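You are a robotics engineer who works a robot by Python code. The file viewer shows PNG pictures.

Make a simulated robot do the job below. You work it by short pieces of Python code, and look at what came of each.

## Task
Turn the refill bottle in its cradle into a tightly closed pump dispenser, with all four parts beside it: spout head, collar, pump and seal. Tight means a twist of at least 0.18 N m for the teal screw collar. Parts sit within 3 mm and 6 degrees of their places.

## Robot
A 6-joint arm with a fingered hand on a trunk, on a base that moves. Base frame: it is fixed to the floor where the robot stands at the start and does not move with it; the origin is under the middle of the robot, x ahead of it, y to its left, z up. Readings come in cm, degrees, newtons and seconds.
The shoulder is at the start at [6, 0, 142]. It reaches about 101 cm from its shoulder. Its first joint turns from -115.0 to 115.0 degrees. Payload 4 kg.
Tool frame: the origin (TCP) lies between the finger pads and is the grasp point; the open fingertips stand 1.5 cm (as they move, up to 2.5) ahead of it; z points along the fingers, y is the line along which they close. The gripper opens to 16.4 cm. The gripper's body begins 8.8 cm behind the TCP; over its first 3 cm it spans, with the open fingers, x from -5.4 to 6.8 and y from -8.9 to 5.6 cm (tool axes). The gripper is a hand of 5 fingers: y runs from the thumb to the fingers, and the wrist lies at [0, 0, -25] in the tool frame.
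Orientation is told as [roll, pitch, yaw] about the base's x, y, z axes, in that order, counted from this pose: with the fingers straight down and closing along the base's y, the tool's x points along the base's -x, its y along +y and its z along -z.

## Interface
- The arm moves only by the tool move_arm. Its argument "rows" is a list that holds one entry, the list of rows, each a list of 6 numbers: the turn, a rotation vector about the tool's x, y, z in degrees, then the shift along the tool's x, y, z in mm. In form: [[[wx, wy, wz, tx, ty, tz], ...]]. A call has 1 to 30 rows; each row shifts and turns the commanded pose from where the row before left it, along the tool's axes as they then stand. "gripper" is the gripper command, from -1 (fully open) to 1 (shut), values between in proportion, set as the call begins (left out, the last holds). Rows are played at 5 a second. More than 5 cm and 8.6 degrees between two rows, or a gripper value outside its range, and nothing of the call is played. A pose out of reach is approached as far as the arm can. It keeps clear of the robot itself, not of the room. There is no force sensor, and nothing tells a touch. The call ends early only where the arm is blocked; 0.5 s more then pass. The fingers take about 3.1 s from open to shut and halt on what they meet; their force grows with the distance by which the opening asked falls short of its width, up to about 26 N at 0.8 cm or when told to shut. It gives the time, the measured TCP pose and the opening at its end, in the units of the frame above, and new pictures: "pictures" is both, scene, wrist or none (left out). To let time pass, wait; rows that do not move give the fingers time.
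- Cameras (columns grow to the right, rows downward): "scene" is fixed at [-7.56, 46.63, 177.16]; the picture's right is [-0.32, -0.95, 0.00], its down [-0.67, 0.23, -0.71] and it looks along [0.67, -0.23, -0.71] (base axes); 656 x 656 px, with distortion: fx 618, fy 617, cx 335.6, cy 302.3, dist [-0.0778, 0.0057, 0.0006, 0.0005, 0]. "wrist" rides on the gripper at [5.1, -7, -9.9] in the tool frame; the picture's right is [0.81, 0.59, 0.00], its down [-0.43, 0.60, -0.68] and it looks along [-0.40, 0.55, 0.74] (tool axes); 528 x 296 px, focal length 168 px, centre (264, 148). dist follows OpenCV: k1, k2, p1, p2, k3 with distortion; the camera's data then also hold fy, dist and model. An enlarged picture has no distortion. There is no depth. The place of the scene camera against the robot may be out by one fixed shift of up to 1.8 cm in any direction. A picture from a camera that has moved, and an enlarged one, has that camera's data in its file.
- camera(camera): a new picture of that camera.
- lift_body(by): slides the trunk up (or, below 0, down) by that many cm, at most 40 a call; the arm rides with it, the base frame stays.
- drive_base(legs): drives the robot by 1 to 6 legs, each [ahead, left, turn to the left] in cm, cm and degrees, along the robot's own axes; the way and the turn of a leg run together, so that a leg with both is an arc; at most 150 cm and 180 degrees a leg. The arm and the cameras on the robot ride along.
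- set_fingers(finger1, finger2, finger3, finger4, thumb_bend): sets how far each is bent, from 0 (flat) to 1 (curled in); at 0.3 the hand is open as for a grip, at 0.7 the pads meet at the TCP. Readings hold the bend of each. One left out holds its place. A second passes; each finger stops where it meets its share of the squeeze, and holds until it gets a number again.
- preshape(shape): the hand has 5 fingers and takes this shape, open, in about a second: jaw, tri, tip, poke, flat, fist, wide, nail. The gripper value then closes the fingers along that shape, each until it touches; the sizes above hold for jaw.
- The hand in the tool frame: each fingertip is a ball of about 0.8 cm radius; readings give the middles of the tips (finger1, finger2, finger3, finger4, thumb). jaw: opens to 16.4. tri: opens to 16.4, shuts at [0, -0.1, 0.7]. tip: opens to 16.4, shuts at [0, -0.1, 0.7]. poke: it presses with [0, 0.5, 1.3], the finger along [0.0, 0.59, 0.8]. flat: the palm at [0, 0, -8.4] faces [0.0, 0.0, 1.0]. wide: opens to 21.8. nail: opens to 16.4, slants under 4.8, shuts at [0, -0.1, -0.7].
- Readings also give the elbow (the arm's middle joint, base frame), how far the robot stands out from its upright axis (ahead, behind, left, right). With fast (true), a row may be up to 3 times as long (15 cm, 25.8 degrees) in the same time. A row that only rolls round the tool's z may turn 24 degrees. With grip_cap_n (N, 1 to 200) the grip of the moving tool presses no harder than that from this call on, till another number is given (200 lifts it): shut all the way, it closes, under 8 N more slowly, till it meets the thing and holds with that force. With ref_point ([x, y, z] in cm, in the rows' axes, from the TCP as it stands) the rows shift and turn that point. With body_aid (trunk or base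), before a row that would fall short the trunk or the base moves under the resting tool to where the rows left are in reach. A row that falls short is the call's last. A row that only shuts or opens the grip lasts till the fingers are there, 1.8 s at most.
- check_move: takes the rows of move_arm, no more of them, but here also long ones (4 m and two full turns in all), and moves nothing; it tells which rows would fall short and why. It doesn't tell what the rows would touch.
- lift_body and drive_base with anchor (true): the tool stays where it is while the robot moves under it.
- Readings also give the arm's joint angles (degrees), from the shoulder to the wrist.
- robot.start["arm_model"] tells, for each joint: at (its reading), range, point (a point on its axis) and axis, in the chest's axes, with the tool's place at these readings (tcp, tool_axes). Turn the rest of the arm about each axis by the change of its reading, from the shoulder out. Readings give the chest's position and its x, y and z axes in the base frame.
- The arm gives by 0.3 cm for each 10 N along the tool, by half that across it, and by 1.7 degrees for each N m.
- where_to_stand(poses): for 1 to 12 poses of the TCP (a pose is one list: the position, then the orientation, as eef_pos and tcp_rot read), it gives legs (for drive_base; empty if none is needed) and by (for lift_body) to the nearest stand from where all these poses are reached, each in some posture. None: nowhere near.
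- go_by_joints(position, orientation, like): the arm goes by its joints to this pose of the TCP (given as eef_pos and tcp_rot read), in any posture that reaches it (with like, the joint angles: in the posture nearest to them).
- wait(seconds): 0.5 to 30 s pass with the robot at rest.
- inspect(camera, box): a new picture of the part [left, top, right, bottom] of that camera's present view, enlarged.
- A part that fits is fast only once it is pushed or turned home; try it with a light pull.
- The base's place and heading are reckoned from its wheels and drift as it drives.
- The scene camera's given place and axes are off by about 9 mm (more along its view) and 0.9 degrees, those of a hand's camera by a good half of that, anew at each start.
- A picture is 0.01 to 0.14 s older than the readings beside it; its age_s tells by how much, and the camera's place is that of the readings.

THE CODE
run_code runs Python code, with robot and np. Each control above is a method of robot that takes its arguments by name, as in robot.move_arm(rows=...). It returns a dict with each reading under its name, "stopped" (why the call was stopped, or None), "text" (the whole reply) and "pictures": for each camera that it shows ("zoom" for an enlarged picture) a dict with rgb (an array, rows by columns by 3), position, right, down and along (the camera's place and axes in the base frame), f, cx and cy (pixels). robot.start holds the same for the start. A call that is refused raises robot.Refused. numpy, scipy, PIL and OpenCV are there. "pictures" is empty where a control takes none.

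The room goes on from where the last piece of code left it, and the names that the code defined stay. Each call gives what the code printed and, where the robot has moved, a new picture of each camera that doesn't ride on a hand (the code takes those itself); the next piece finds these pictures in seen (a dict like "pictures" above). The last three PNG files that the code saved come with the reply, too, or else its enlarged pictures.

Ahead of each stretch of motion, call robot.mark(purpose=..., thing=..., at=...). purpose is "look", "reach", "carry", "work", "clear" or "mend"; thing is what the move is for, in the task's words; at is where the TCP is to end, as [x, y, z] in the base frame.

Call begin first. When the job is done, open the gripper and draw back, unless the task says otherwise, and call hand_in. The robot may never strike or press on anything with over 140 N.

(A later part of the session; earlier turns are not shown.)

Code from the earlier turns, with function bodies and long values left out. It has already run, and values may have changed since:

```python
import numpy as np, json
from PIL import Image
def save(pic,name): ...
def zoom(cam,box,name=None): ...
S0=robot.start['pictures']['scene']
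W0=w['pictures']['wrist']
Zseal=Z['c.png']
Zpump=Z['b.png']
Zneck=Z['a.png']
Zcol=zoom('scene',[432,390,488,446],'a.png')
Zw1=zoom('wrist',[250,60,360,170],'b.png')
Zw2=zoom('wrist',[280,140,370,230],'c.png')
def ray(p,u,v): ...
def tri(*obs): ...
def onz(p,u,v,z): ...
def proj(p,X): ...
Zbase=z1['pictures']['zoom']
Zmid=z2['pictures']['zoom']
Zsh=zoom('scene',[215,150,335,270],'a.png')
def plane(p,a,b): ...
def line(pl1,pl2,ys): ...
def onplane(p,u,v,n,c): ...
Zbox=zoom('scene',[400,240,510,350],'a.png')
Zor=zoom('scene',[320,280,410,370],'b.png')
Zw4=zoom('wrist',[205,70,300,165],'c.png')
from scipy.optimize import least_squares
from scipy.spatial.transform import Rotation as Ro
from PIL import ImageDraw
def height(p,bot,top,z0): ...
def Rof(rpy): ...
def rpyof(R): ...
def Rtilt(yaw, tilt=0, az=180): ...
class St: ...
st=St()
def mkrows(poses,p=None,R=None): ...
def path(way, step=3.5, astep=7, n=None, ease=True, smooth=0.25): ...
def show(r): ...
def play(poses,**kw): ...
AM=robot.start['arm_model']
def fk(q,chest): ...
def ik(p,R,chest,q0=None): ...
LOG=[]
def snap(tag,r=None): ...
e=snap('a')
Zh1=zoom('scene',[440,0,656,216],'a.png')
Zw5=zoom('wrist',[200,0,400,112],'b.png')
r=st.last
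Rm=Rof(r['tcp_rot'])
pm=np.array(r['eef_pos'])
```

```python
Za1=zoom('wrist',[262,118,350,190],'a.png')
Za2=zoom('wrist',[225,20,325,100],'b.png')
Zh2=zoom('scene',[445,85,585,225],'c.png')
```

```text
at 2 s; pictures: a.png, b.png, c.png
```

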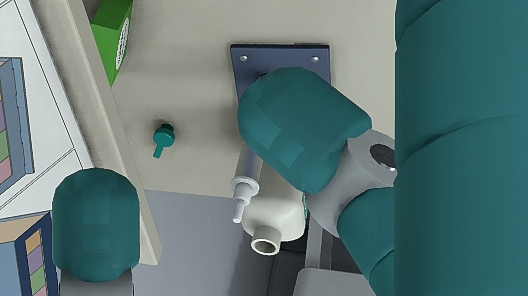

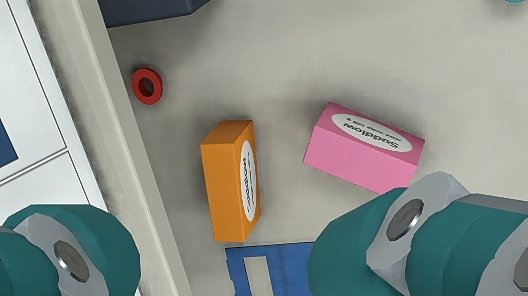

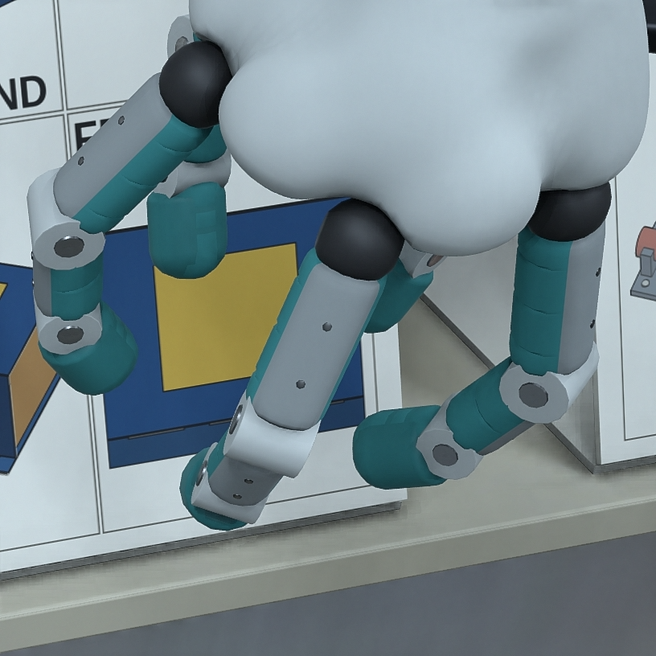

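```python
def iss(p): return p['position'][2]>170 and p['position'][0]<0
CAL={'s':np.zeros(6),'w':np.zeros(6)}
def corr(p,cal=None):
    cal=cal or CAL; c=cal['s' if iss(p) else 'w']
    A=np.array([p['right'],p['down'],p['along']],float).T; U,_,Vt=np.linalg.svd(A); A=U@Vt
    B=A@Ro.from_rotvec(np.radians(c[:3])).as_matrix(); q={k:v for k,v in p.items()}
    q['position']=np.array(p['position'])+A@c[3:]; q['right'],q['down'],q['along']=B.T; return q
OBS=[];KN=[]
def ob(name,p,u,v,s=1.): OBS.append((name,p,np.array([u,v],float),s))
def kn(X,p,u,v,s): KN.append((np.array(X,float),p,np.array([u,v],float),s))
def tipw(r,i): return np.array(r['eef_pos'])+Rof(r['tcp_rot'])@r['fingertips'][i]
for n,l in dict(
 collar=[(Zcol,341,298,3),(Zw1,306,67,1),(Zw4,476,47,1),(Zw5,382,29,1.2)],
 seal=[(Zseal,321,319,3),(Zw5,113,115,1),(Za2,145,87,1)],
 ptip=[(Zpump,274,150,3),(Zw2,309,233,1.5),(Za1,237,221,1.5)],
 pfl=[(Zpump,327,335,4),(Zw2,299,203,1.5),(Za1,245,187,1.5)],
 spout=[(Zneck,392,218,3),(Zw2,204,173,1.5),(Za1,163,138,1.5)],
 neck=[(Zneck,215,359,3),(Za1,264,247,1.2)],
 scr1=[(Zbase,549,289,1.5),(Zw2,242,104,1),(Za1,245,59,1)],
 scr2=[(Zbase,572,427,1.5),(Zw2,294,85,1),(Za1,315,59,1)],
 oFRt=[(Zor,478,297,2),(Zw4,323,207,1.5),(Za2,233,143,2)],
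 oBRt=[(Zor,457,217,2),(Zw4,299,213,1.5),(Za2,201,144,1.5)],
 oFRb=[(Zor,469,444,2),(Zw4,324,180,1.5),(Za2,253,120,1.5)],
 oBLt=[(Zor,128,252,2),(Za2,213,241,1.5)],
 pinkBR=[(Zor,582,497,2),(Za2,317,124,1.5)],
 pinkBL=[(Zor,461,478,2),(Za2,303,163,1.5)],
 blueNR=[(S0,361,471,.7),(Zw1,380,161,1.5)],
 blueNL=[(S0,283,487,.7),(Zw1,398,224,1.5)],
 blueFL=[(S0,252,342,.7),(Zw1,214,293,1.5)],
 shelfT=[(Zsh,181,560,3),(Za1,154,264,3)],
 shelfB=[(Zsh,188,602,3),(Za1,163,250,3)],
 ).items():
    for a in l: ob(n,*a)
ra=LOG[1]['r']
for i,(u,v) in {0:(390,449),1:(218,492),2:(93,355),3:(187,240)}.items(): kn(tipw(ra,i),Zh2,u,v,6)
kn(tipw(ra,2),Za1,96,212,5); kn(tipw(ra,1),Za1,283,113,6)
LM={}
def bundle(verbose=True):
    names=sorted({o[0] for o in OBS})
    X0=[LM[n] if n in LM else tri(*[(corr(o[1]),*o[2]) for o in OBS if o[0]==n])[0] for n in names]
    pics={id(o[1]):o[1] for o in OBS+KN}
    def f(x):
        cal={'s':x[:6],'w':x[6:12]};X=dict(zip(names,x[12:].reshape(-1,3)));C={k:corr(p,cal) for k,p in pics.items()}
        res=[(proj(C[id(p)],X[n])-uv)/s for n,p,uv,s in OBS]+[(proj(C[id(p)],P)-uv)/s for P,p,uv,s in KN]
        return np.concatenate(res+[x[:3]/.7,x[3:6]/.9,x[6:9]/.4,x[9:12]/.35])
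    r=least_squares(f,np.r_[CAL['s'],CAL['w'],np.ravel(X0)],loss='soft_l1',f_scale=2)
    CAL['s'],CAL['w']=r.x[:6],r.x[6:12];sd=np.sqrt(np.diag(np.linalg.inv(r.jac.T@r.jac)))
    LM.update(zip(names,r.x[12:].reshape(-1,3)))
    print('scene',CAL['s'],sd[:6]);print('wrist',CAL['w'],sd[6:12])
    res=r.fun[:-12].reshape(-1,2)
    if verbose:
        for k,n in enumerate(names): print(n,LM[n],sd[12+3*k:15+3*k],np.array([np.linalg.norm(res[i]) for i,o in enumerate(OBS) if o[0]==n]))
        print('known',res[len(OBS):].ravel())
bundle()
```

```text
scene [-0.06 -0.24  0.93  0.62  0.15  3.19] [0.31 0.39 0.22 0.53 0.47 0.46]
wrist [ 0.01  0.05  0.53 -0.1   0.04  0.33] [0.26 0.26 0.21 0.11 0.12 0.18]
blueFL [71.3  36.36 89.  ] [0.51 0.38 0.49] [0.43 0.89]
blueNL [41.11 38.97 88.88] [0.28 0.35 0.45] [0.39 0.83]
blueNR [39.83 26.72 88.59] [0.25 0.28 0.43] [0.13 0.23]
collar [42.74  8.14 90.52] [0.21 0.19 0.36] [0.01 0.45 0.19 0.42]
neck [ 57.23  58.02 104.45] [0.36 0.43 0.31] [0.25 0.75]
oBLt [68.22 20.61 93.85] [0.42 0.26 0.43] [0.23 0.64]
oBRt [66.47 12.44 93.91] [0.37 0.24 0.4 ] [0.43 1.38 0.82]
oFRb [63.46 13.13 88.81] [0.37 0.25 0.44] [0.19 0.82 0.7 ]
oFRt [63.68 13.02 93.99] [0.34 0.23 0.37] [0.14 0.04 0.39]
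pfl [ 57.74  49.07 104.17] [0.34 0.36 0.29] [0.17 0.06 0.4 ]
pinkBL [58.36 15.66 93.99] [0.32 0.22 0.39] [0.11 0.25]
pinkBR [56.76 13.21 94.05] [0.31 0.22 0.39] [0.56 1.29]
ptip [ 57.75  49.04 108.04] [0.33 0.34 0.26] [0.03 0.27 0.28]
scr1 [59.82 45.84 89.69] [0.39 0.4  0.41] [0.2  0.93 0.46]
scr2 [52.75 46.27 89.67] [0.34 0.39 0.4 ] [0.15 1.05 0.86]
seal [71.79  8.19 89.62] [0.47 0.25 0.54] [0.56 0.58 0.51]
shelfB [ 58.21  36.52 119.91] [0.3  0.24 0.23] [0.01 0.03]
shelfT [ 58.51  36.5  121.05] [0.29 0.23 0.22] [0.05 0.14]
spout [71.78 57.47 90.44] [0.54 0.51 0.45] [0.15 0.47 0.2 ]
known [-1.92 -0.41  0.61 -1.62  1.17  0.84 -0.01  1.69  0.33 -1.04 -0.75  0.89]
at 2 s; pictures: none, as the robot has not moved
```

```python
C=corr(Zh2);Rm=Rof(ra['tcp_rot']);pm=np.array(ra['eef_pos'])
def fing(C,ang,u,v,off,pm=pm,Rm=Rm):
    a=np.radians(ang);er=np.array([np.cos(a),np.sin(a),0]);et=np.array([-np.sin(a),np.cos(a),0]);n=Rm@et
    sgn=np.sign(n@(C['position']-pm))
    X=onplane(C,u,v,n,n@pm+sgn*off);x=Rm.T@(X-pm);return np.array([x@er,x[2]])
print('f1',[fing(C,-18,*a) for a in ((571,203,0),(533,395,.85),(445,455,.8),(390,449,0))])
print('f3',[fing(C,126,*a) for a in ((196,84,0),(68,246,.85),(70,335,.8),(93,355,0))])
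Cs=corr(Zsh)
for z in (121,121.5,122):
    A=onz(Cs,181,560,z);r_=least_squares(lambda h:proj(Cs,A-[0,0,h[0]])-[188,602],[2.]);print(z,A,r_.x,onz(Cs,62,112,z),onz(corr(Zh2),0,617,z),onz(corr(Zh2),656,505,z))
    print('   ',onz(corr(Za2),78,0,z-r_.x[0]),onz(corr(Za2),190,285,z-r_.x[0]),onz(corr(Zw1),0,76,z-r_.x[0]),onz(corr(Zw1),209,296,z-r_.x[0]))
print('wall',onz(corr(S0),67,349,88.6),onz(corr(Zseal),0,180,88.6),onz(corr(Zseal),600,62,88.6))
zt=88.6
print('black FL',height(corr(Zbox),(182,540),(204,380),zt)); print('black BL',height(corr(Zbox),(88,318),(106,155),zt))
print('seal',onz(corr(Zseal),321,320,zt+1.2))
```

```text
f1 [array([ 4.71, -8.89]), array([ 6.42, -4.27]), array([ 5.46, -1.07]), array([4.19, 0.58])]
f3 [array([ 4.58, -8.88]), array([ 6.31, -4.27]), array([ 5.32, -1.03]), array([4.16, 0.62])]
121 [ 58.57  36.49 121.  ] [1.39] [ 79.55  35.09 121.  ] [ 56.61   8.   121.  ] [ 54.65 -14.92 121.  ]
    [ 56.61  -0.04 119.61] [ 56.63  11.5  119.61] [ 54.83 -15.05 119.61] [ 55.32   3.14 119.61]
121.5 [ 57.97  36.57 121.5 ] [1.38] [ 78.76  35.18 121.5 ] [ 56.03   8.35 121.5 ] [ 54.09 -14.36 121.5 ]
    [ 56.3   -0.06 120.12] [ 56.32  11.24 120.12] [ 54.56 -15.12 120.12] [ 55.04   2.58 120.12]
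122 [ 57.37  36.66 122.  ] [1.36] [ 77.97  35.28 122.  ] [ 55.46   8.69 122.  ] [ 53.53 -13.8  122.  ]
    [ 55.98  -0.08 120.64] [ 56.    10.98 120.64] [ 54.29 -15.19 120.64] [ 54.76   2.03 120.64]
wall [81.81 69.78 88.6 ] [77.61 11.54 88.6 ] [76.83  0.81 88.6 ]
black FL (array([63.04,  3.87, 88.6 ]), np.float64(7.22239398395044), array([0.38, 0.05]))
black BL (array([73.35,  2.49, 88.6 ]), np.float64(7.367400132600029), array([-0.68, -0.07]))
seal [71.57  8.27 89.8 ]
at 2 s; pictures: none, as the robot has not moved
```

```python
def sync(r):
    st.last=r; show(r); print(r['chest position'] if 'chest position' in r else '')
r=robot.lift_body(by=-38); st.p=st.p+[0,0,-38]; sync(r)
e=snap('b'); save(e['w'],'a.png')
Zb_h=zoom('scene',[380,170,600,390],'b.png')
```

```text
{'time': 7.5, 'eef_pos': [47.3, 7.01, 97.83], 'tcp_rot': [-6.3, -19.1, 19.0], 'grip_width': 6.45, 'bend': [0.54, 0.54, 0.54, 0.54, 0.54], 'joint angles': [-11.9, -10.9, 0.0, 132.9, -6.4, 38.6, -91.6], 'elbow': [3.43, -0.76, 139.31], 'stopped': None}
[0.09, 0.11, 104.19]
at 7 s; pictures: scene, a.png, b.png
```

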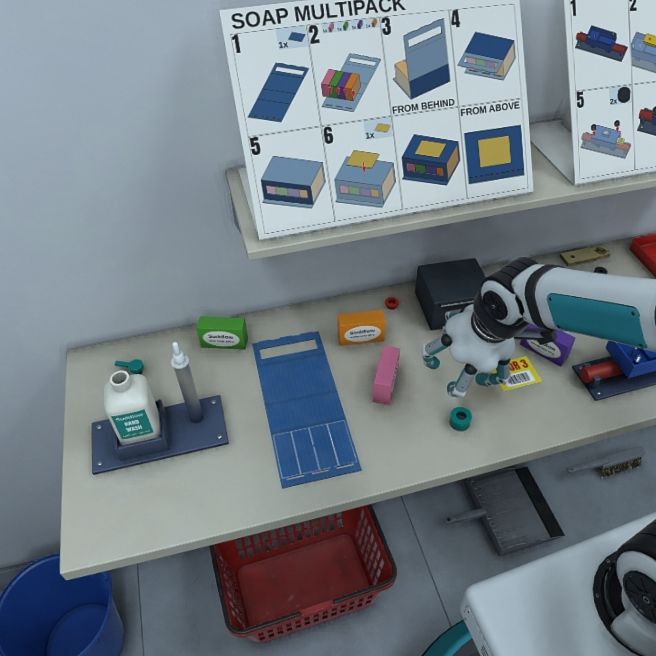

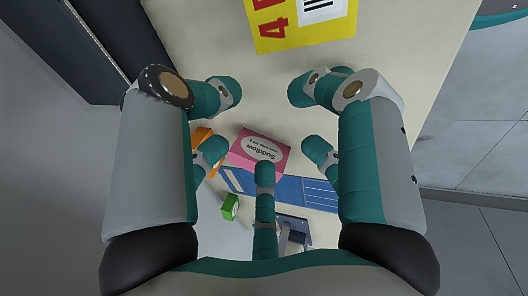

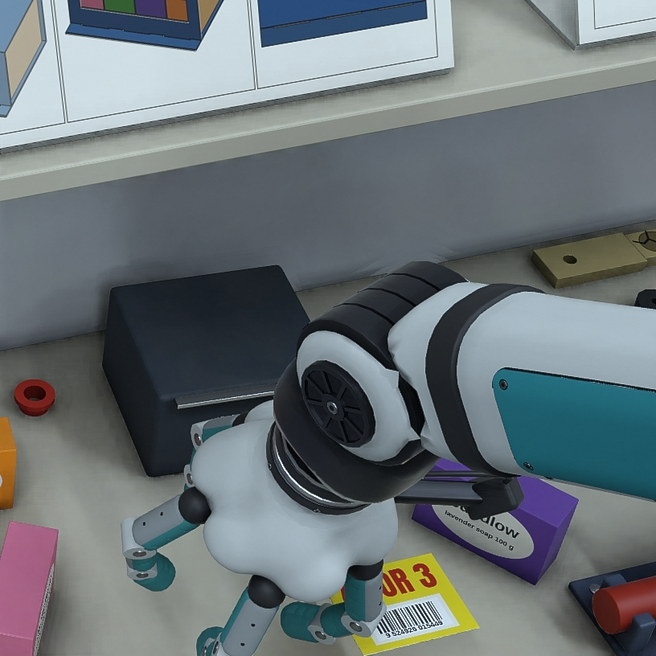

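```python
rb=st.last
Zb1=zoom('wrist',[185,110,345,200],'a.png')
Zb2=zoom('wrist',[230,0,370,79],'b.png')
q,pts,_=ik(np.array(rb['eef_pos']),Rof(rb['tcp_rot']),rb['chest position'],rb['joint angles'])
C=corr(Zb_h);Wp=pts[5];fa=(pts[5]-pts[4]);fa/=np.linalg.norm(fa)
ax=np.cross(fa,Rof(rb['tcp_rot'])[:,2]);ax/=np.linalg.norm(ax);up=np.cross(fa,ax)
im=Image.fromarray(Zb_h['rgb']);d=ImageDraw.Draw(im)
def poly(d,C,P,col): d.line([tuple(proj(C,x)) for x in P],fill=col,width=1)
tt=np.linspace(0,2*np.pi,60)
for s in (-4,0,4): poly(d,C,[Wp+s*ax+3.5*(np.cos(t)*fa+np.sin(t)*up) for t in tt],'red')
for s in (5,8,12): poly(d,C,[Wp-s*fa+4*(np.cos(t)*ax+np.sin(t)*up) for t in tt],'yellow')
im.save('c.png')
```

```text
at 7 s; pictures: a.png, b.png, c.png
```

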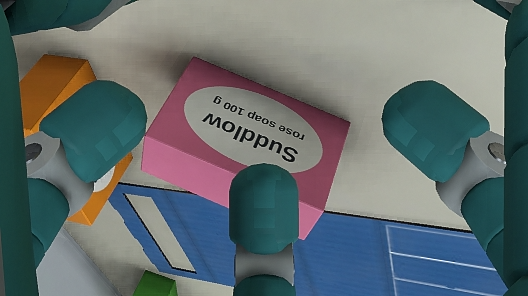

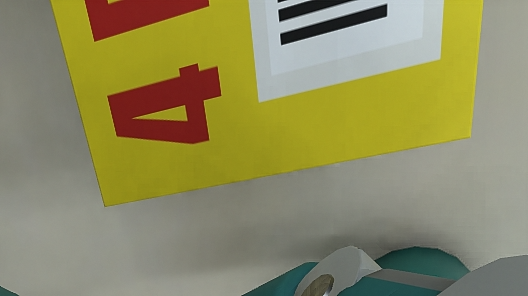

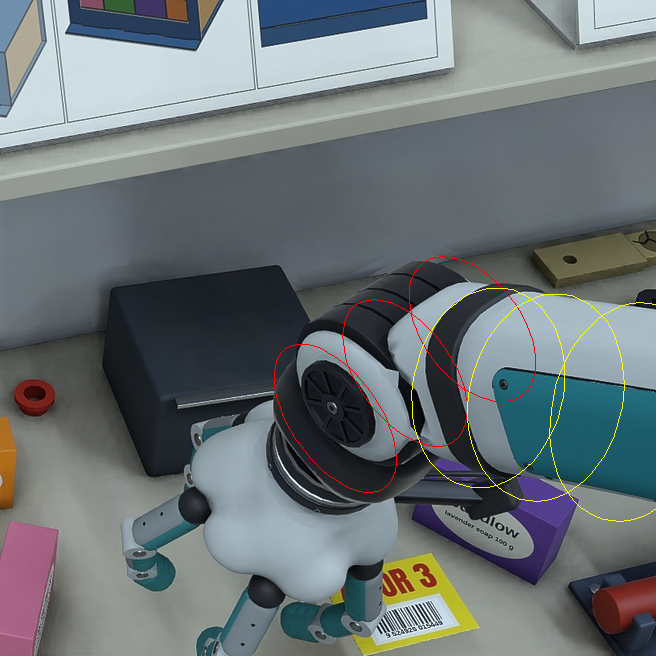

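```python
for a in [(Zb2,105,207,1.5),(Zmid,553,365,1.5),(Zw1,251,64,1),(Zw4,416,43,1)]: ob('labA',*a)
for a in [(Zb2,471,137,1.5),(Zmid,611,465,1.5),(Zw1,308,32,1)]: ob('labB',*a)
ob('pinkBR',Zb1,143,137,2); ob('pinkBL',Zb1,141,171,2); ob('pinkBR',Zmid,211,300,1.5); ob('pinkBL',Zmid,148,290,1.5)
for a in [(Zb1,194,56,1.5),(Za2,330,101,1.5),(Zw4,373,150,1.5)]: ob('pinkBRb',*a)
for a in [(Zb1,350,123,1.5),(Za2,425,139,1.5),(Zmid,171,518,1.5),(Zw4,446,147,1.5)]: ob('pinkFRb',*a)
ob('oFRb',Zb1,88,59,2)
for i,(u,v) in {3:(103,123),2:(264,198),1:(425,122)}.items(): kn(tipw(rb,i),Zb1,u,v,5)
kn(tipw(rb,2),Zb_h,155,571,4); kn(tipw(rb,0),Zb_h,300,621,4)
bundle()
```

```text
scene [-0.71 -0.4   1.14  0.79 -0.7   3.14] [0.23 0.29 0.13 0.45 0.38 0.29]
wrist [ 0.48 -0.17  0.9  -0.09  0.13  0.51] [0.1  0.12 0.14 0.07 0.06 0.14]
blueFL [71.78 36.59 87.95] [0.31 0.24 0.35] [0.46 0.95]
blueNL [41.28 39.25 88.14] [0.18 0.18 0.29] [0.44 0.95]
blueNR [39.9  26.91 87.93] [0.16 0.16 0.27] [0.24 0.42]
collar [42.71  8.23 89.9 ] [0.1  0.11 0.15] [0.19 0.28 0.45 0.78]
labA [46.84  1.88 95.52] [0.1  0.11 0.15] [0.69 0.87 2.46 1.11]
labB [41.45  2.25 95.6 ] [0.08 0.1  0.14] [0.22 0.98 0.39]
neck [ 57.83  58.38 103.75] [0.19 0.22 0.2 ] [0.23 0.69]
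oBLt [68.68 20.64 92.8 ] [0.22 0.17 0.26] [0.32 0.88]
oBRt [66.8  12.44 92.92] [0.17 0.16 0.21] [0.36 0.81 0.34]
oFRb [63.84 13.12 87.64] [0.16 0.16 0.19] [0.06 2.05 0.67 0.65]
oFRt [63.95 13.05 93.09] [0.17 0.15 0.2 ] [0.1  0.47 0.69]
pfl [ 58.24  49.31 103.5 ] [0.18 0.19 0.17] [0.23 0.44 0.24]
pinkBL [58.59 15.69 93.14] [0.12 0.13 0.14] [0.26 0.32 0.25 0.52]
pinkBR [56.98 13.24 93.21] [0.12 0.13 0.14] [0.47 1.52 0.07 0.29]
pinkBRb [56.96 13.27 87.73] [0.17 0.18 0.23] [0.23 0.57 0.85]
pinkFRb [50.02 17.85 87.86] [0.11 0.13 0.15] [0.18 0.42 0.03 0.88]
ptip [ 58.26  49.25 107.43] [0.18 0.18 0.16] [0.12 0.61 0.41]
scr1 [60.28 46.17 88.72] [0.18 0.2  0.21] [0.22 0.49 0.14]
scr2 [53.13 46.61 88.78] [0.16 0.19 0.21] [0.11 1.35 1.05]
seal [72.4   8.05 88.2 ] [0.21 0.17 0.28] [0.48 0.52 0.43]
shelfB [ 58.57  36.54 119.56] [0.22 0.16 0.19] [0.01 0.04]
shelfT [ 58.87  36.51 120.71] [0.22 0.16 0.19] [0.07 0.19]
spout [72.56 57.95 89.29] [0.27 0.27 0.27] [0.21 0.96 0.19]
known [-1.62 -0.9   0.81 -1.88  1.3   0.46  0.19  1.    0.9  -0.53  0.03  0.84  2.61  0.33  0.52 -0.12 -1.07 -0.72  1.91  0.85 -1.13 -0.76]
at 7 s; pictures: none, as the robot has not moved
```

```python
TABLE=['blueFL','blueNL','blueNR','oFRb','pinkBRb','pinkFRb']
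PLUMB=[('ptip','pfl'),('oFRt','oFRb'),('pinkBR','pinkBRb'),('shelfT','shelfB')]
LEVEL=[('scr1','scr2'),('oBLt','oBRt'),('oBRt','oFRt'),('pinkBL','pinkBR'),('pinkBR','oBRt')]
VIEW={}
def vkey(p): return tuple(np.round(p['position'],2))+tuple(np.round(p['right'],3))
def adj(p,c):
    A=np.array([p['right'],p['down'],p['along']],float).T
    B=Ro.from_rotvec(np.radians(c[:3])).as_matrix()@A; q=dict(p); q['position']=p['position']+c[3:]; q['right'],q['down'],q['along']=B.T; return q
def cam(p):
    q=corr(p); k=vkey(p)
    return adj(q,VIEW[k]) if k in VIEW else q
ZT=[87.8]
def bundle(verbose=True):
    names=sorted({o[0] for o in OBS})
    X0=[LM[n] if n in LM else tri(*[(corr(o[1]),*o[2]) for o in OBS if o[0]==n])[0] for n in names]
    pics={id(o[1]):o[1] for o in OBS+KN}; vk=sorted({vkey(p) for p in pics.values() if not iss(p)}); nv=len(vk); n0=13+6*nv
    keys={k:vkey(p) for k,p in pics.items()}
    def f(x):
        cal={'s':x[:6],'w':x[6:12]};V=dict(zip(vk,x[13:n0].reshape(-1,6)));X=dict(zip(names,x[n0:].reshape(-1,3)))
        C0={k:corr(p,cal) for k,p in pics.items()};C={k:(adj(p,V[keys[k]]) if keys[k] in V else p) for k,p in C0.items()}
        res=[(proj(C[id(p)],X[n])-uv)/s for n,p,uv,s in OBS]+[(proj(C0[id(p)],P)-uv)/s for P,p,uv,s in KN]
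        res+=[[(X[n][2]-x[12]-(.1 if n.startswith('blue') else 0))/.07 for n in TABLE]]+[(X[a]-X[b])[:2]/.07 for a,b in PLUMB]+[[(X[a][2]-X[b][2])/.04 for a,b in LEVEL]]
        res+=[(x[13:n0].reshape(-1,6)/[.08,.08,.08,.06,.06,.06]).ravel()]
        return np.concatenate(res+[x[:3]/.7,x[3:6]/[1,1,1.6],x[6:9]/.4,x[9:12]/.35])
    r=least_squares(f,np.r_[CAL['s'],CAL['w'],ZT[0],np.ravel([VIEW.get(k,np.zeros(6)) for k in vk]),np.ravel(X0)],loss='soft_l1',f_scale=2,max_nfev=25)
    CAL['s'],CAL['w'],ZT[0]=r.x[:6],r.x[6:12],r.x[12];sd=np.sqrt(np.diag(np.linalg.inv(r.jac.T@r.jac)))
    LM.update(zip(names,r.x[n0:].reshape(-1,3)));VIEW.update(zip(vk,r.x[13:n0].reshape(-1,6)))
    print('scene',CAL['s'],sd[:6]);print('wrist',CAL['w'],sd[6:12],'table',ZT,sd[12])
    res=r.fun[:2*len(OBS)+2*len(KN)].reshape(-1,2)
    if verbose:
        for k,n in enumerate(names): print(n,LM[n],sd[n0+3*k:n0+3+3*k],np.array([np.linalg.norm(res[i]) for i,o in enumerate(OBS) if o[0]==n]))
        print('known',res[len(OBS):].ravel())
bundle()
zt=ZT[0]
print('wall',onz(corr(S0),67,349,zt),onz(corr(Zseal),0,180,zt),onz(corr(Zseal),600,62,zt))
print('black FL',height(corr(Zbox),(182,540),(204,380),zt)); print('black BL',height(corr(Zbox),(88,318),(106,155),zt))
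print('seal',onz(corr(Zseal),321,320,zt+1.2), onz(cam(Za2),145,87,zt+1.2))
im=Image.fromarray(Za2['rgb']).crop((100,50,200,130)).resize((800,640),Image.BICUBIC);im.save('a.png')
```

```text
scene [-0.3  -0.52  0.79  0.89  0.06  2.66] [0.21 0.3  0.2  0.45 0.36 0.35]
wrist [ 0.18  0.05  0.38 -0.14  0.05  0.37] [0.16 0.18 0.22 0.08 0.07 0.15] table [np.float64(87.87116826407129)] 0.16476432526357723
blueFL [71.7  36.77 87.98] [0.27 0.26 0.18] [0.6  0.96]
blueNL [41.09 39.25 87.98] [0.2  0.2  0.18] [0.33 1.01]
blueNR [39.74 26.86 87.96] [0.17 0.18 0.18] [0.3  0.46]
collar [42.74  8.14 89.88] [0.12 0.13 0.17] [0.1  0.44 0.21 0.34]
labA [46.91  1.79 95.56] [0.11 0.11 0.16] [0.44 0.63 2.25 1.03]
labB [41.48  2.12 95.57] [0.1  0.11 0.15] [0.18 0.68 0.27]
neck [ 57.32  58.56 103.84] [0.27 0.25 0.21] [0.21 0.64]
oBLt [68.36 20.85 93.27] [0.18 0.18 0.16] [0.55 1.27]
oBRt [66.66 12.58 93.28] [0.16 0.17 0.15] [0.45 1.58 0.36]
oFRb [63.83 13.19 87.85] [0.16 0.17 0.17] [0.3  1.8  0.06 0.7 ]
oFRt [63.87 13.16 93.29] [0.15 0.16 0.15] [0.46 0.21 0.54]
pfl [ 57.85  49.49 103.58] [0.23 0.22 0.18] [0.38 0.37 0.37]
pinkBL [58.53 15.76 93.29] [0.13 0.15 0.15] [0.3  0.37 0.22 0.5 ]
pinkBR [56.97 13.28 93.29] [0.13 0.14 0.15] [0.4  1.46 0.51 0.43]
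pinkBRb [56.96 13.3  87.87] [0.14 0.15 0.17] [0.33 0.26 0.6 ]
pinkFRb [49.98 17.86 87.89] [0.13 0.15 0.16] [0.25 0.18 0.23 0.7 ]
ptip [ 57.85  49.47 107.5 ] [0.23 0.21 0.17] [0.24 0.58 0.37]
scr1 [59.96 46.29 88.86] [0.22 0.23 0.21] [0.18 0.79 0.44]
scr2 [52.8  46.69 88.86] [0.21 0.22 0.21] [0.14 1.04 0.75]
seal [72.26  8.25 88.66] [0.22 0.19 0.27] [0.56 0.58 0.51]
shelfB [ 58.43  36.77 119.49] [0.22 0.17 0.18] [0.16 0.75]
shelfT [ 58.45  36.77 120.85] [0.22 0.17 0.17] [0.14 0.75]
spout [72.09 58.14 89.53] [0.32 0.31 0.28] [0.19 0.7  0.19]
known [-1.87 -0.92  0.69 -2.18  1.46  0.33  0.35  1.23  0.58 -0.69 -0.4   1.2   2.8   0.15  0.26 -0.25 -1.5  -0.35  1.79  0.88 -1.4  -0.55]
wall [81.97 70.61 87.87] [77.88 11.78 87.87] [77.12  0.96 87.87]
black FL (array([63.23,  3.95, 87.87]), np.float64(7.32211540331172), array([0.17, 0.02]))
black BL (array([73.62,  2.62, 87.87]), np.float64(7.462024359234417), array([-0.93, -0.1 ]))
seal [71.83  8.43 89.07] [72.08  8.2  89.07]
at 7 s; pictures: a.png
```

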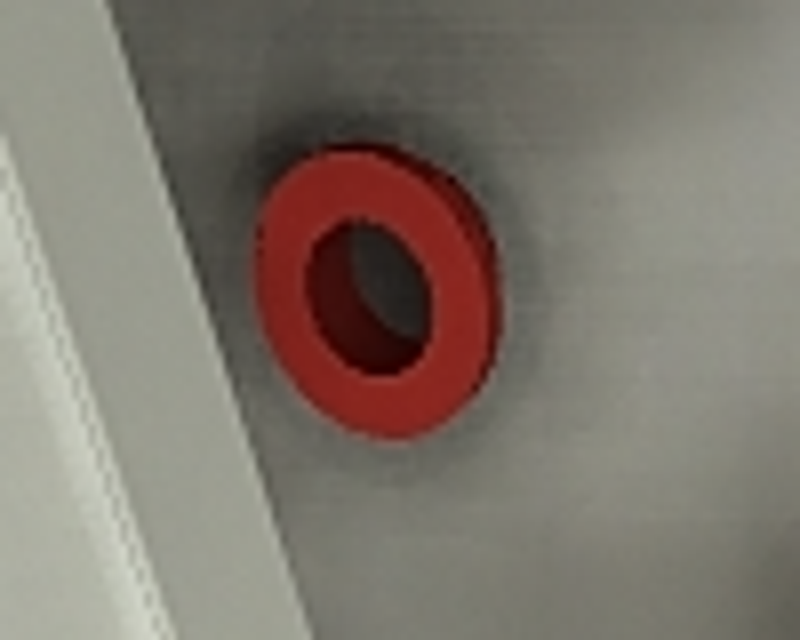

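```python
from scipy.optimize import fsolve,minimize
from functools import lru_cache
FA=np.radians([-18,54,126,198,-90])
@lru_cache(None)
def fingerpts(rt):
    def J(x):
        a=np.cumsum([x[0],-x[1],-.57*x[1]]);return np.array([4.65,-8.9])+np.vstack([[0,0],np.cumsum(np.array([4.95,3.35,2.24])[:,None]*np.c_[np.sin(a),np.cos(a)],0)])
    x=least_squares(lambda x:J(x)[-1]-[rt,.7 if rt<9.5 else -1.2],[.3,.6],bounds=([-2,0],[2,2])).x;j=J(x)
    P=[j[0]+(j[1]-j[0])*t for t in (0,.25,.5,.75,1)]+[j[1]+(j[2]-j[1])*t for t in (.33,.66,1)]+[j[2]+(j[3]-j[2])*t for t in (.5,1)]
    return np.array(P),np.array([1,.95,.95,.95,1.05,.9,.9,.9,.88,.82])
@lru_cache(None)
def handsph(rts):
    S=[]
    for a,rt in zip(FA,rts):
        P,rad=fingerpts(rt);S+=[[p[0]*np.cos(a),p[0]*np.sin(a),p[1],k] for p,k in zip(P,rad)]
    for a in np.radians(np.arange(0,360,36)+18): S.append([3.8*np.cos(a),3.8*np.sin(a),-10.8,1.9])
    S+=[[5.1,-7,-10.3,1.9],[6,-8.3,-11.3,1.7],[0,0,-16,3.5],[0,0,-20,4.8],[0,0,-25,4.2]]
    return np.array(S)
def boxfrom(A,B,w,z0,z1):
    A=np.array(A,float);B=np.array(B,float);u=(B-A);L=np.linalg.norm(u);u/=L;v=np.array([-u[1],u[0]])
    c=(A+B)/2+v*w/2;return (np.r_[c,(z0+z1)/2],np.array([[u[0],u[1],0],[v[0],v[1],0],[0,0,1]]),np.array([L/2,abs(w)/2,(z1-z0)/2]))
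OBST=dict(table=boxfrom((33,-100),(37,73),-60,80,zt),wall=boxfrom((77.12-2,0.96-30),(81.97,70.61),-10,0,200),
 black=boxfrom((63.23,3.95),(73.62,2.62),-12,zt,95.3),blade=boxfrom((61.3,3.2),(63.2,2.95),-10,94.5,95.4),
 orange=boxfrom((63.85,13.17),(66.66,12.58),8.5,zt,93.3),pink=boxfrom((49.98,17.86),(56.97,13.29),2.9,zt,93.3),
 shelf=boxfrom((54.2,-25),(58.0,36.8),-25,119.45,121),poster=boxfrom((56,-8),(59.5,35),-20,121,150),label=boxfrom((41.48,2.12),(46.91,1.79),-7.5,95.4,95.7))
def sdf(b,P):
    d=np.abs((P-b[0])@b[1].T)-b[2];return np.linalg.norm(np.maximum(d,0),axis=1)+np.minimum(d.max(1),0)
def clear(p,R,rts,extra=None):
    S=handsph(tuple(rts) if not np.isscalar(rts) else (rts,)*5);P=S[:,:3]@R.T+p;rad=S[:,3]
    if extra is not None: P=np.vstack([P,extra[:,:3]]);rad=np.r_[rad,extra[:,3]]
    return {k:round(float((sdf(b,P)-rad).min()),2) for k,b in OBST.items()}
seal=np.array([71.9,8.35,zt+1.0])
def grasp(yaw,tilt,az,rt):
    R=Rtilt(yaw,tilt,az);tips=np.c_[rt*np.cos(FA),rt*np.sin(FA),np.full(5,.7)]@R.T
    p=seal-R[:,2]*.7;p[2]=zt+.83-tips[:,2].min();return p,R
res=[]
for tilt in (10,12,14,16):
  best=[]
  for az in range(130,200,5):
    for yaw in range(-36,37,4):
        p,R=grasp(yaw,tilt,az,2.8);c=clear(p,R,2.8);best.append((min(v for k,v in c.items() if k not in('table','shelf')),az,yaw,c))
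  best.sort(key=lambda x:-x[0]);print(tilt);[print('  ',b) for b in best[:3]]
print(fingerpts(2.2)[0][[4,7,9]],fingerpts(2.8)[0][[4,7,9]],fingerpts(4.)[0][[4,7,9]])
```

```text
10
   (0.11, 155, 28, {'table': 0.01, 'wall': 0.12, 'black': 0.11, 'blade': 3.48, 'orange': 0.47, 'pink': 7.86, 'shelf': 0.75, 'poster': 2.3, 'label': 19.15})
   (0.1, 140, 32, {'table': 0.01, 'wall': 0.1, 'black': 0.14, 'blade': 3.75, 'orange': 0.67, 'pink': 7.91, 'shelf': 0.78, 'poster': 2.33, 'label': 19.52})
   (0.08, 150, 28, {'table': 0.01, 'wall': 0.08, 'black': 0.18, 'blade': 3.51, 'orange': 0.41, 'pink': 7.86, 'shelf': 0.75, 'poster': 2.3, 'label': 19.27})
12
   (0.25, 150, 28, {'table': 0.01, 'wall': 0.25, 'black': 0.26, 'blade': 3.42, 'orange': 0.37, 'pink': 7.73, 'shelf': 0.83, 'poster': 2.38, 'label': 19.02})
   (0.23, 140, 32, {'table': 0.01, 'wall': 0.25, 'black': 0.23, 'blade': 3.66, 'orange': 0.62, 'pink': 7.78, 'shelf': 0.86, 'poster': 2.41, 'label': 19.32})
   (0.2, 145, 28, {'table': 0.01, 'wall': 0.2, 'black': 0.35, 'blade': 3.46, 'orange': 0.3, 'pink': 7.73, 'shelf': 0.84, 'poster': 2.39, 'label': 19.18})
14
   (0.33, 150, 28, {'table': 0.01, 'wall': 0.43, 'black': 0.33, 'blade': 3.33, 'orange': 0.34, 'pink': 7.61, 'shelf': 0.94, 'poster': 2.49, 'label': 18.77})
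   (0.32, 135, 32, {'table': 0.01, 'wall': 0.32, 'black': 0.41, 'blade': 3.66, 'orange': 0.48, 'pink': 7.68, 'shelf': 0.99, 'poster': 2.54, 'label': 19.34})
   (0.32, 140, 32, {'table': 0.01, 'wall': 0.4, 'black': 0.32, 'blade': 3.58, 'orange': 0.56, 'pink': 7.67, 'shelf': 0.97, 'poster': 2.52, 'label': 19.13})
16
   (0.42, 130, -36, {'table': 0.01, 'wall': 0.49, 'black': 0.42, 'blade': 3.87, 'orange': 0.72, 'pink': 7.32, 'shelf': 1.19, 'poster': 2.74, 'label': 13.32})
   (0.42, 130, 36, {'table': 0.01, 'wall': 0.49, 'black': 0.42, 'blade': 3.87, 'orange': 0.72, 'pink': 7.66, 'shelf': 1.19, 'poster': 2.74, 'label': 19.42})
   (0.42, 135, 32, {'table': 0.01, 'wall': 0.46, 'black': 0.51, 'blade': 3.6, 'orange': 0.42, 'pink': 7.57, 'shelf': 1.13, 'poster': 2.68, 'label': 19.18})
[[ 5.15 -3.98]
 [ 3.72 -0.94]
 [ 2.2   0.7 ]] [[ 5.61 -4.04]
 [ 4.31 -0.96]
 [ 2.8   0.7 ]] [[ 6.37 -4.26]
 [ 5.39 -1.06]
 [ 4.    0.7 ]]
at 7 s; pictures: none, as the robot has not moved
```

```python
def arm(p,R,sh):
    Wp=p-25*R[:,2]; d=Wp-sh; rr=np.hypot(d[0],d[1]); D=np.hypot(rr,d[2]); a,b=35.45,40.61
    q4=np.arccos(np.clip((D*D-a*a-b*b)/(2*a*b),-1,1)); q2=np.arctan2(rr,d[2])-np.arctan2(b*np.sin(q4),a+b*np.cos(q4)); u=np.array([d[0],d[1],0])/rr
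    ph=q2+q4+np.radians(5.5); f=np.sin(ph)*u+[0,0,np.cos(ph)]
    return np.degrees(q2)-6.0,np.degrees(np.arccos(f@R[:,2])),np.array([np.r_[Wp-s*f,4.1] for s in range(2,26,2)])
SH=np.array([5.95,0.05,84.5])
def clear2(p,R,rt):
    q2,q6,F=arm(p,R,SH);c=clear(p,R,rt,F);c['q2']=round(q2,1);c['q6']=round(q6,1);return c
print(clear2(st.p,st.R,4.))
for tilt,az,yaw,rt in ((8,170,24,2.2),(8,160,26,2.2),(9,160,26,2.2),(9,160,26,2.6),(10,155,28,2.6),(11,150,28,2.6)):
    p,R=grasp(yaw,tilt,az,rt);print(tilt,az,yaw,rt,p,clear2(p,R,rt))
def allc(p,R,rt):
    q2,q6,F=arm(p,R,SH);S=handsph((rt,)*5);P=np.vstack([S[:,:3]@R.T+p,F[:,:3]]);rad=np.r_[S[:,3],F[:,3]]
    dd=[(sdf(b,P)-rad).min() for k,b in OBST.items()]
    dz=np.c_[np.hypot(*(P[:,:2]-seal[:2]).T)-1.4,P[:,2]-(zt+1.2)];dd.append((np.linalg.norm(np.maximum(dz,0),axis=1)+np.minimum(dz.max(1),0)-rad).min())
    return np.array(dd+[(q2+17)/2,(80-q6)/2])
def Rv(x): return Rtilt(x[3],np.hypot(x[4],x[5]),np.degrees(np.arctan2(x[5],-x[4])))
for rt in (2.0,2.7):
  print('rt',rt);x=None
  for X in (72,71,70,69,68,66,64,62,60,57,54):
    x0=np.array([X,8.4,91.5,28,20,4.]) if x is None else np.r_[X,x[1:]]
    ref=x0.copy()
    def cost(y):
        v=np.r_[X,y];c=allc(v[:3],Rv(v),rt);return np.log(np.exp(-np.minimum(c,2)*6).sum())/6+.004*(((v-ref)[1:]/[.7,.7,4,3,3])**2).sum()
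    x=np.r_[X,minimize(cost,x0[1:],method='Nelder-Mead',options=dict(maxfev=700,initial_simplex=np.vstack([x0[1:],x0[1:]+np.diag([.5,.7,5,4,3])]))).x]
    print(x,allc(x[:3],Rv(x),rt))
```

```text
{'table': 7.54, 'wall': 24.43, 'black': 11.72, 'blade': 10.2, 'orange': 14.01, 'pink': 7.06, 'shelf': 10.91, 'poster': 12.23, 'label': 1.65, 'q2': np.float64(-17.1), 'q6': np.float64(68.1)}
8 170 24 2.2 [71.8   8.37 89.68] {'table': 0.01, 'wall': 0.35, 'black': 0.05, 'blade': 3.76, 'orange': 0.51, 'pink': 8.47, 'shelf': 0.52, 'poster': 2.11, 'label': 15.76, 'q2': np.float64(33.5), 'q6': np.float64(80.5)}
8 160 26 2.2 [71.81  8.38 89.7 ] {'table': 0.01, 'wall': 0.36, 'black': 0.26, 'blade': 3.9, 'orange': 0.56, 'pink': 8.45, 'shelf': 0.57, 'poster': 2.15, 'label': 15.71, 'q2': np.float64(34.0), 'q6': np.float64(81.5)}
9 160 26 2.2 [71.8   8.39 89.73] {'table': 0.01, 'wall': 0.45, 'black': 0.28, 'blade': 3.84, 'orange': 0.54, 'pink': 8.39, 'shelf': 0.49, 'poster': 2.11, 'label': 15.91, 'q2': np.float64(33.2), 'q6': np.float64(80.1)}
9 160 26 2.6 [71.8   8.39 89.8 ] {'table': 0.01, 'wall': 0.15, 'black': 0.02, 'blade': 3.59, 'orange': 0.4, 'pink': 8.07, 'shelf': 0.45, 'poster': 2.07, 'label': 15.93, 'q2': np.float64(33.2), 'q6': np.float64(80.2)}
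10 155 28 2.6 [71.79  8.4  89.84] {'table': 0.01, 'wall': 0.25, 'black': 0.23, 'blade': 3.62, 'orange': 0.51, 'pink': 8.01, 'shelf': 0.43, 'poster': 2.05, 'label': 16.08, 'q2': np.float64(32.8), 'q6': np.float64(79.5)}
11 150 28 2.6 [71.78  8.42 89.88] {'table': 0.01, 'wall': 0.3, 'black': 0.34, 'blade': 3.61, 'orange': 0.43, 'pink': 7.94, 'shelf': 0.44, 'poster': 2.06, 'label': 16.19, 'q2': np.float64(32.5), 'q6': np.float64(79.2)}
rt 2.0
[72.    9.13 95.23 46.49 41.56 12.44] [ 4.68  3.12  1.9   4.3   1.87  6.98  1.94  3.72 16.04  3.48 14.71 18.03]
[71.    9.25 95.49 46.86 41.62 12.86] [ 4.94  4.13  2.    3.77  2.    6.46  2.    3.88 15.34  3.79 13.96 17.84]
[70.    9.31 95.61 46.69 41.57 12.94] [ 5.05  5.13  2.    3.27  2.    5.87  2.28  4.22 14.6   4.14 13.21 17.77]
[69.    9.25 96.18 45.55 41.44 12.45] [ 5.62  6.1   2.08  3.13  2.    5.59  2.26  4.21 13.98  5.04 12.34 17.6 ]
[68.    9.13 96.55 45.05 41.44 12.23] [ 5.99  7.09  2.02  3.08  2.    5.2   2.65  4.58 13.31  5.83 11.48 17.52]
[66.    9.21 96.77 45.   41.36 12.25] [ 6.21  9.08  2.    2.82  2.    3.97  4.07  5.92 12.05  7.24  9.96 17.33]
[64.    9.21 96.77 45.   41.36 12.25] [ 6.21 11.08  2.19  2.57  2.15  3.19  5.06  7.   10.8   8.5   8.43 17.26]
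[62.    9.21 96.77 45.   41.36 12.25] [ 6.21 13.08  2.92  2.78  2.73  3.17  6.33  8.25  9.76  9.83  6.92 17.11]
[60.    9.21 96.77 45.   41.36 12.25] [ 6.21 15.07  3.95  3.6   3.92  2.91  7.78  9.67  8.7  11.18  5.4  16.87]
[57.    9.21 96.77 45.   41.36 12.25] [ 6.21 18.06  5.71  4.98  6.24  2.21 10.2  12.02  6.34 13.5   3.13 16.35]
[54.    9.46 96.71 45.   38.23 14.36] [ 6.21 20.94  8.23  7.04  8.42  2.85 11.7  13.6   4.99 15.93  2.   13.35]
rt 2.7
[72.    9.51 95.07 51.77 40.14 15.41] [ 4.12  2.74  1.83  4.54  1.81  6.72  1.93  3.66 16.58  2.94 15.51 16.18]
[71.    9.58 95.86 51.34 41.88 15.66] [ 4.86  3.76  2.    4.16  2.    6.39  2.02  3.92 15.79  3.82 14.29 16.74]
[70.    9.51 96.34 50.12 41.97 15.03] [ 5.32  4.74  2.01  3.79  2.    5.96  2.    3.96 15.06  4.57 13.35 16.83]
[69.    9.46 96.86 49.09 41.83 14.51] [ 5.84  5.72  2.16  3.71  2.    5.56  2.06  4.02 14.47  5.47 12.49 16.68]
[68.    9.44 97.18 48.56 41.81 14.25] [ 6.16  6.71  2.25  3.42  2.    4.96  2.53  4.45 13.85  6.27 11.66 16.6 ]
[66.    9.36 97.43 48.39 41.82 14.12] [ 6.41  8.69  2.22  2.82  2.    3.94  3.74  5.66 12.55  7.74 10.07 16.52]
[64.    9.36 97.43 48.39 41.82 14.12] [ 6.41 10.69  2.2   2.62  2.16  3.39  4.79  6.74 11.34  8.97  8.55 16.43]
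[62.    9.36 97.43 48.39 41.82 14.12] [ 6.41 12.68  2.78  2.74  2.61  3.31  6.11  8.04 10.34 10.37  7.04 16.25]
[60.    9.36 97.43 48.39 41.82 14.12] [ 6.41 14.68  4.09  3.38  3.88  2.79  7.61  9.5   8.91 11.61  5.53 15.98]
[57.    9.36 97.43 48.39 41.82 14.12] [ 6.41 17.67  5.84  5.22  6.26  2.2   9.91 11.73  6.58 13.77  3.28 15.42]
[54.    9.64 97.39 48.49 39.45 16.05] [ 6.43 20.6   8.2   7.08  8.27  2.71 11.06 12.87  5.35 16.08  2.   12.78]
at 7 s; pictures: none, as the robot has not moved
```

```python
rt=2.7
def optpose(x0,tilt,cap=1.6):
    def unp(y): return y[:3],Rtilt(y[3],tilt,y[4])
    def cost(y):
        c=allc(*unp(y),rt);c[0]+=1;return np.log(np.exp(-np.minimum(c,cap)*6).sum())/6+.01*(((y-x0)/[.7,.7,.7,3,5])**2).sum()
    y=minimize(cost,x0,method='Nelder-Mead',options=dict(maxfev=700,initial_simplex=np.vstack([x0,x0+np.diag([.5,.5,.5,3,5])]))).x
    print(tilt,y,allc(*unp(y),rt));return y
PL={}
for tilt,x0 in ((36,[67,9,96,36,162]),(31,[70,8.8,93.6,33,160]),(26,[71.3,8.6,92.2,31,158]),(21,[71.6,8.5,91.2,30,156]),(16,[71.7,8.4,90.5,29,154]),(12,[71.8,8.4,90,28,152])):
    PL[tilt]=optpose(np.array(x0,float),tilt)
way=[([57,8.3,97.6],Rtilt(30,31,168)),(PL[36][:3],Rtilt(PL[36][3],36,PL[36][4]))]
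for p,R in path(way,step=2.5): print(p,allc(p,R,3.2))
```

```text
36 [ 65.6    9.46  96.58  35.23 165.46] [ 5.74  8.53  1.6   2.39  1.6   3.22  1.6   3.39 12.72  7.69 10.98 14.4 ]
31 [ 69.33   9.5   92.85  35.24 160.95] [ 2.17  4.53  0.79  1.87  0.72  4.59  0.88  2.55 15.01  2.91 15.85 12.48]
26 [ 70.75   9.31  91.22  39.37 154.29] [ 0.73  2.93  0.75  2.84  0.75  5.8   0.93  2.63 16.72  1.09 19.04  9.02]
21 [ 70.58   9.24  90.49  37.45 153.16] [ 0.19  2.58  0.67  2.8   0.68  5.96  0.73  2.34 17.05  0.82 20.37  6.63]
16 [ 71.54   8.59  89.96  31.26 148.32] [-0.14  0.93  0.44  3.36  0.5   7.35  0.54  2.23 16.88  0.51 23.01  3.18]
12 [ 71.59   8.53  89.9   29.32 149.68] [-0.03  0.54  0.36  3.42  0.44  7.6   0.46  2.01 16.42  0.42 24.25  1.06]
[48.81  7.18 97.95] [ 7.61 23.73 11.19  9.73 13.35  6.89 10.12 11.5   2.15 19.91  0.65  6.77]
[50.31  7.38 97.88] [ 7.43 22.43 10.02  8.62 12.01  6.02  9.25 10.68  2.26 18.6   1.45  7.69]
[52.12  7.63 97.81] [ 7.23 20.79  8.61  7.43 10.45  5.02  8.22  9.72  2.7  17.06  2.41  8.8 ]
[54.25  7.92 97.72] [ 6.99 18.84  7.17  5.54  8.75  3.96  7.08  8.67  3.83 15.33  3.54 10.11]
[56.57  8.24 97.58] [ 6.7  16.73  5.09  3.82  6.82  3.23  5.96  7.66  5.08 13.53  4.77 11.57]
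[58.89  8.56 97.37] [ 6.41 14.55  3.37  2.9   4.75  3.24  4.59  6.4   6.82 11.8   6.31 12.45]
[61.01  8.84 97.12] [ 6.11 12.54  2.54  2.69  3.05  2.58  3.49  5.38  8.63 10.35  7.78 13.11]
[62.81  9.09 96.91] [ 5.85 10.83  2.26  2.05  2.07  2.59  2.79  4.71 10.28  9.28  9.03 13.65]
[64.3   9.29 96.73] [ 5.63  9.42  1.65  1.76  1.7   2.8   2.4   4.1  11.69  8.57 10.08 14.06]
[65.6   9.46 96.58] [ 5.44  8.19  1.3   1.97  1.45  2.92  1.6   3.39 12.72  7.8  10.98 14.4 ]
at 7 s; pictures: none, as the robot has not moved
```

```python
r=robot.lift_body(by=-19.6,anchor=True); sync(r)
print(np.array(r['eef_pos'])-st.p)
way=[([57,8.3,97.8],Rtilt(30,31,168)),([65.3,9.3,96.8],Rtilt(35,36,165))]
ps=path(way,step=2.8); print(robot.check_move(rows=[mkrows(ps)])['text'])
```

```text
{'time': 9.7, 'eef_pos': [47.31, 7.08, 97.84], 'tcp_rot': [-6.4, -19.0, 19.0], 'grip_width': 6.45, 'bend': [0.54, 0.54, 0.54, 0.54, 0.54], 'joint angles': [-11.9, -16.9, 0.0, 122.5, -4.9, 54.9, -93.8], 'elbow': [-0.36, -1.54, 128.5], 'stopped': None}
[0.05, 0.07, 93.59]
[-0.19  0.08 -0.16]
every row is in reach
fingertips at the last pose, as now bent (base frame): [[63.4, 5.8, 95.3], [62.4, 10.2, 93.8], [65.8, 13.1, 95.6], [68.7, 10.4, 98.2], [67.3, 5.9, 98.0]]
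at 10 s; pictures: scene
```

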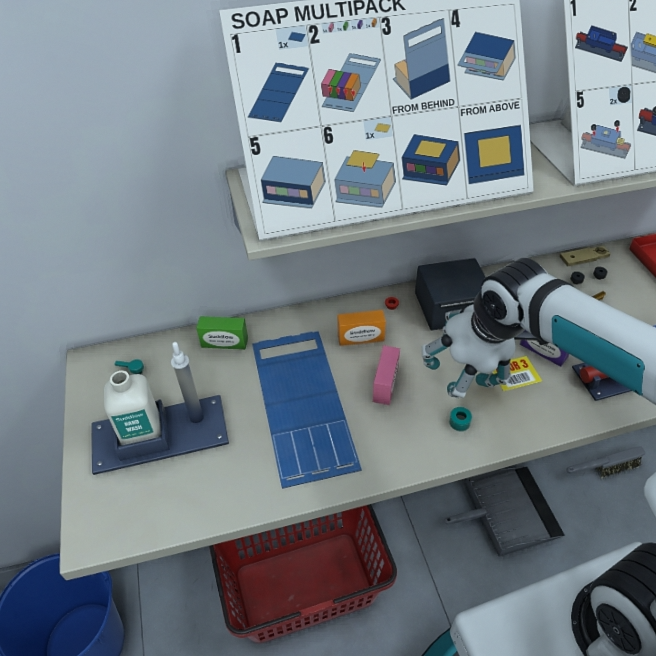

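```python
st.p=st.p+[-0.15,0,-0.1]
ps=path(way,step=2.8)
r=play(ps,gripper=0.52)
r=robot.lift_body(by=-9.1,anchor=True); sync(r); rc=r
e=snap('c'); save(e['w'],'a.png')
print(r['fingertips'])
Zc1=zoom('wrist',[200,50,330,150],'b.png')
Zc_h=zoom('scene',[330,220,480,370],'c.png')
```

```text
{'time': 12.6, 'eef_pos': [65.33, 9.2, 96.76], 'tcp_rot': [-29.2, -22.0, 40.5], 'grip_width': 3.94, 'bend': [0.61, 0.61, 0.61, 0.6, 0.6], 'joint angles': [-16.3, 6.3, 0.0, 105.2, -28.5, 40.3, -91.1], 'elbow': [13.4, 2.39, 128.29], 'stopped': None}
err [ 0.03 -0.1  -0.04] [-0.2   0.09 -0.37]
{'time': 14.6, 'eef_pos': [65.32, 9.23, 96.76], 'tcp_rot': [-29.2, -22.0, 40.5], 'grip_width': 3.94, 'bend': [0.6, 0.61, 0.61, 0.6, 0.6], 'joint angles': [-16.3, 3.8, 0.0, 94.7, -23.1, 52.0, -98.9], 'elbow': [11.96, 1.73, 119.4], 'stopped': None}
[0.11, 0.11, 84.24]
[[2.53, -0.82, 0.68], [1.64, 2.26, 0.68], [-1.63, 2.23, 0.67], [-2.55, -0.84, 0.64], [-0.01, -2.84, 0.71]]
at 15 s; pictures: scene, a.png, b.png, c.png
```

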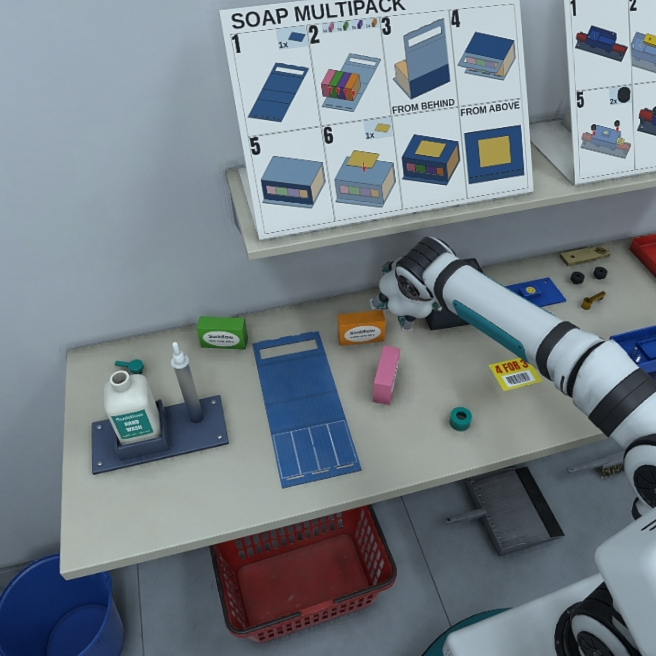

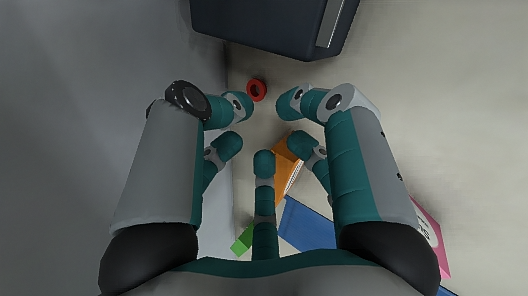

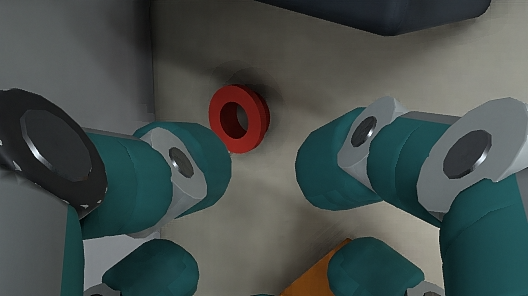

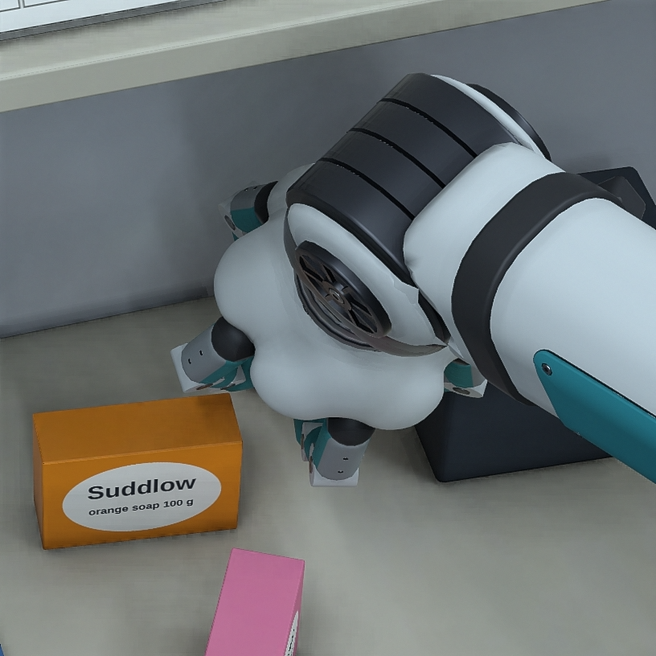

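```python
Zc2=zoom('wrist',[212,65,300,115])
def big(z,box,name,k=None,draw=None):
    x0,y0,x1,y1=box;k=k or 800//max(x1-x0,y1-y0)
    im=Image.fromarray(z['rgb']).crop(box).resize(((x1-x0)*k,(y1-y0)*k),Image.BICUBIC);d=ImageDraw.Draw(im)
    for P,col in (draw or []):
        pts=[tuple((proj(cam(z),x)-[x0,y0]+.5)*k) for x in P]
        if len(pts)==1: u,v=pts[0];d.ellipse([u-3,v-3,u+3,v+3],outline=col)
        else: d.line(pts,fill=col,width=1)
    im.save(name);return k
def circ(c,r,n=np.array([0,0,1.]),N=60):
    n=np.array(n,float)/np.linalg.norm(n);a=np.cross(n,[0,1,0]);a/=np.linalg.norm(a);b=np.cross(n,a);t=np.linspace(0,2*np.pi,N)
    return np.array(c)+r*(np.cos(t)[:,None]*a+np.sin(t)[:,None]*b)
def boxedges(b):
    c,A,h=b;out=[]
    for i in range(3):
        for s1 in(-1,1):
            for s2 in(-1,1):
                s=np.zeros(3);s[(i+1)%3]=s1;s[(i+2)%3]=s2;e=np.eye(3)[i]
                out.append(([c+((s+e*t)*h)@A for t in(-1,1)],'yellow'))
    return out
T=np.array([71.9,8.35,zt+1.2])
big(Zc2,(140,70,320,230),'a.png',draw=[(circ(T,1.4),'yellow'),(circ(T,.76),'yellow')])
Zc3=zoom('wrist',[150,0,400,180])
wl=[np.array([77.12+0.0703*(y-.96),y,zt]) for y in(0,20)]
big(Zc3,(0,0,528,296),'b.png',k=2,draw=boxedges(OBST['black'])+boxedges(OBST['orange'])+[(wl,'red')])
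```

```text
at 15 s; pictures: a.png, b.png
```

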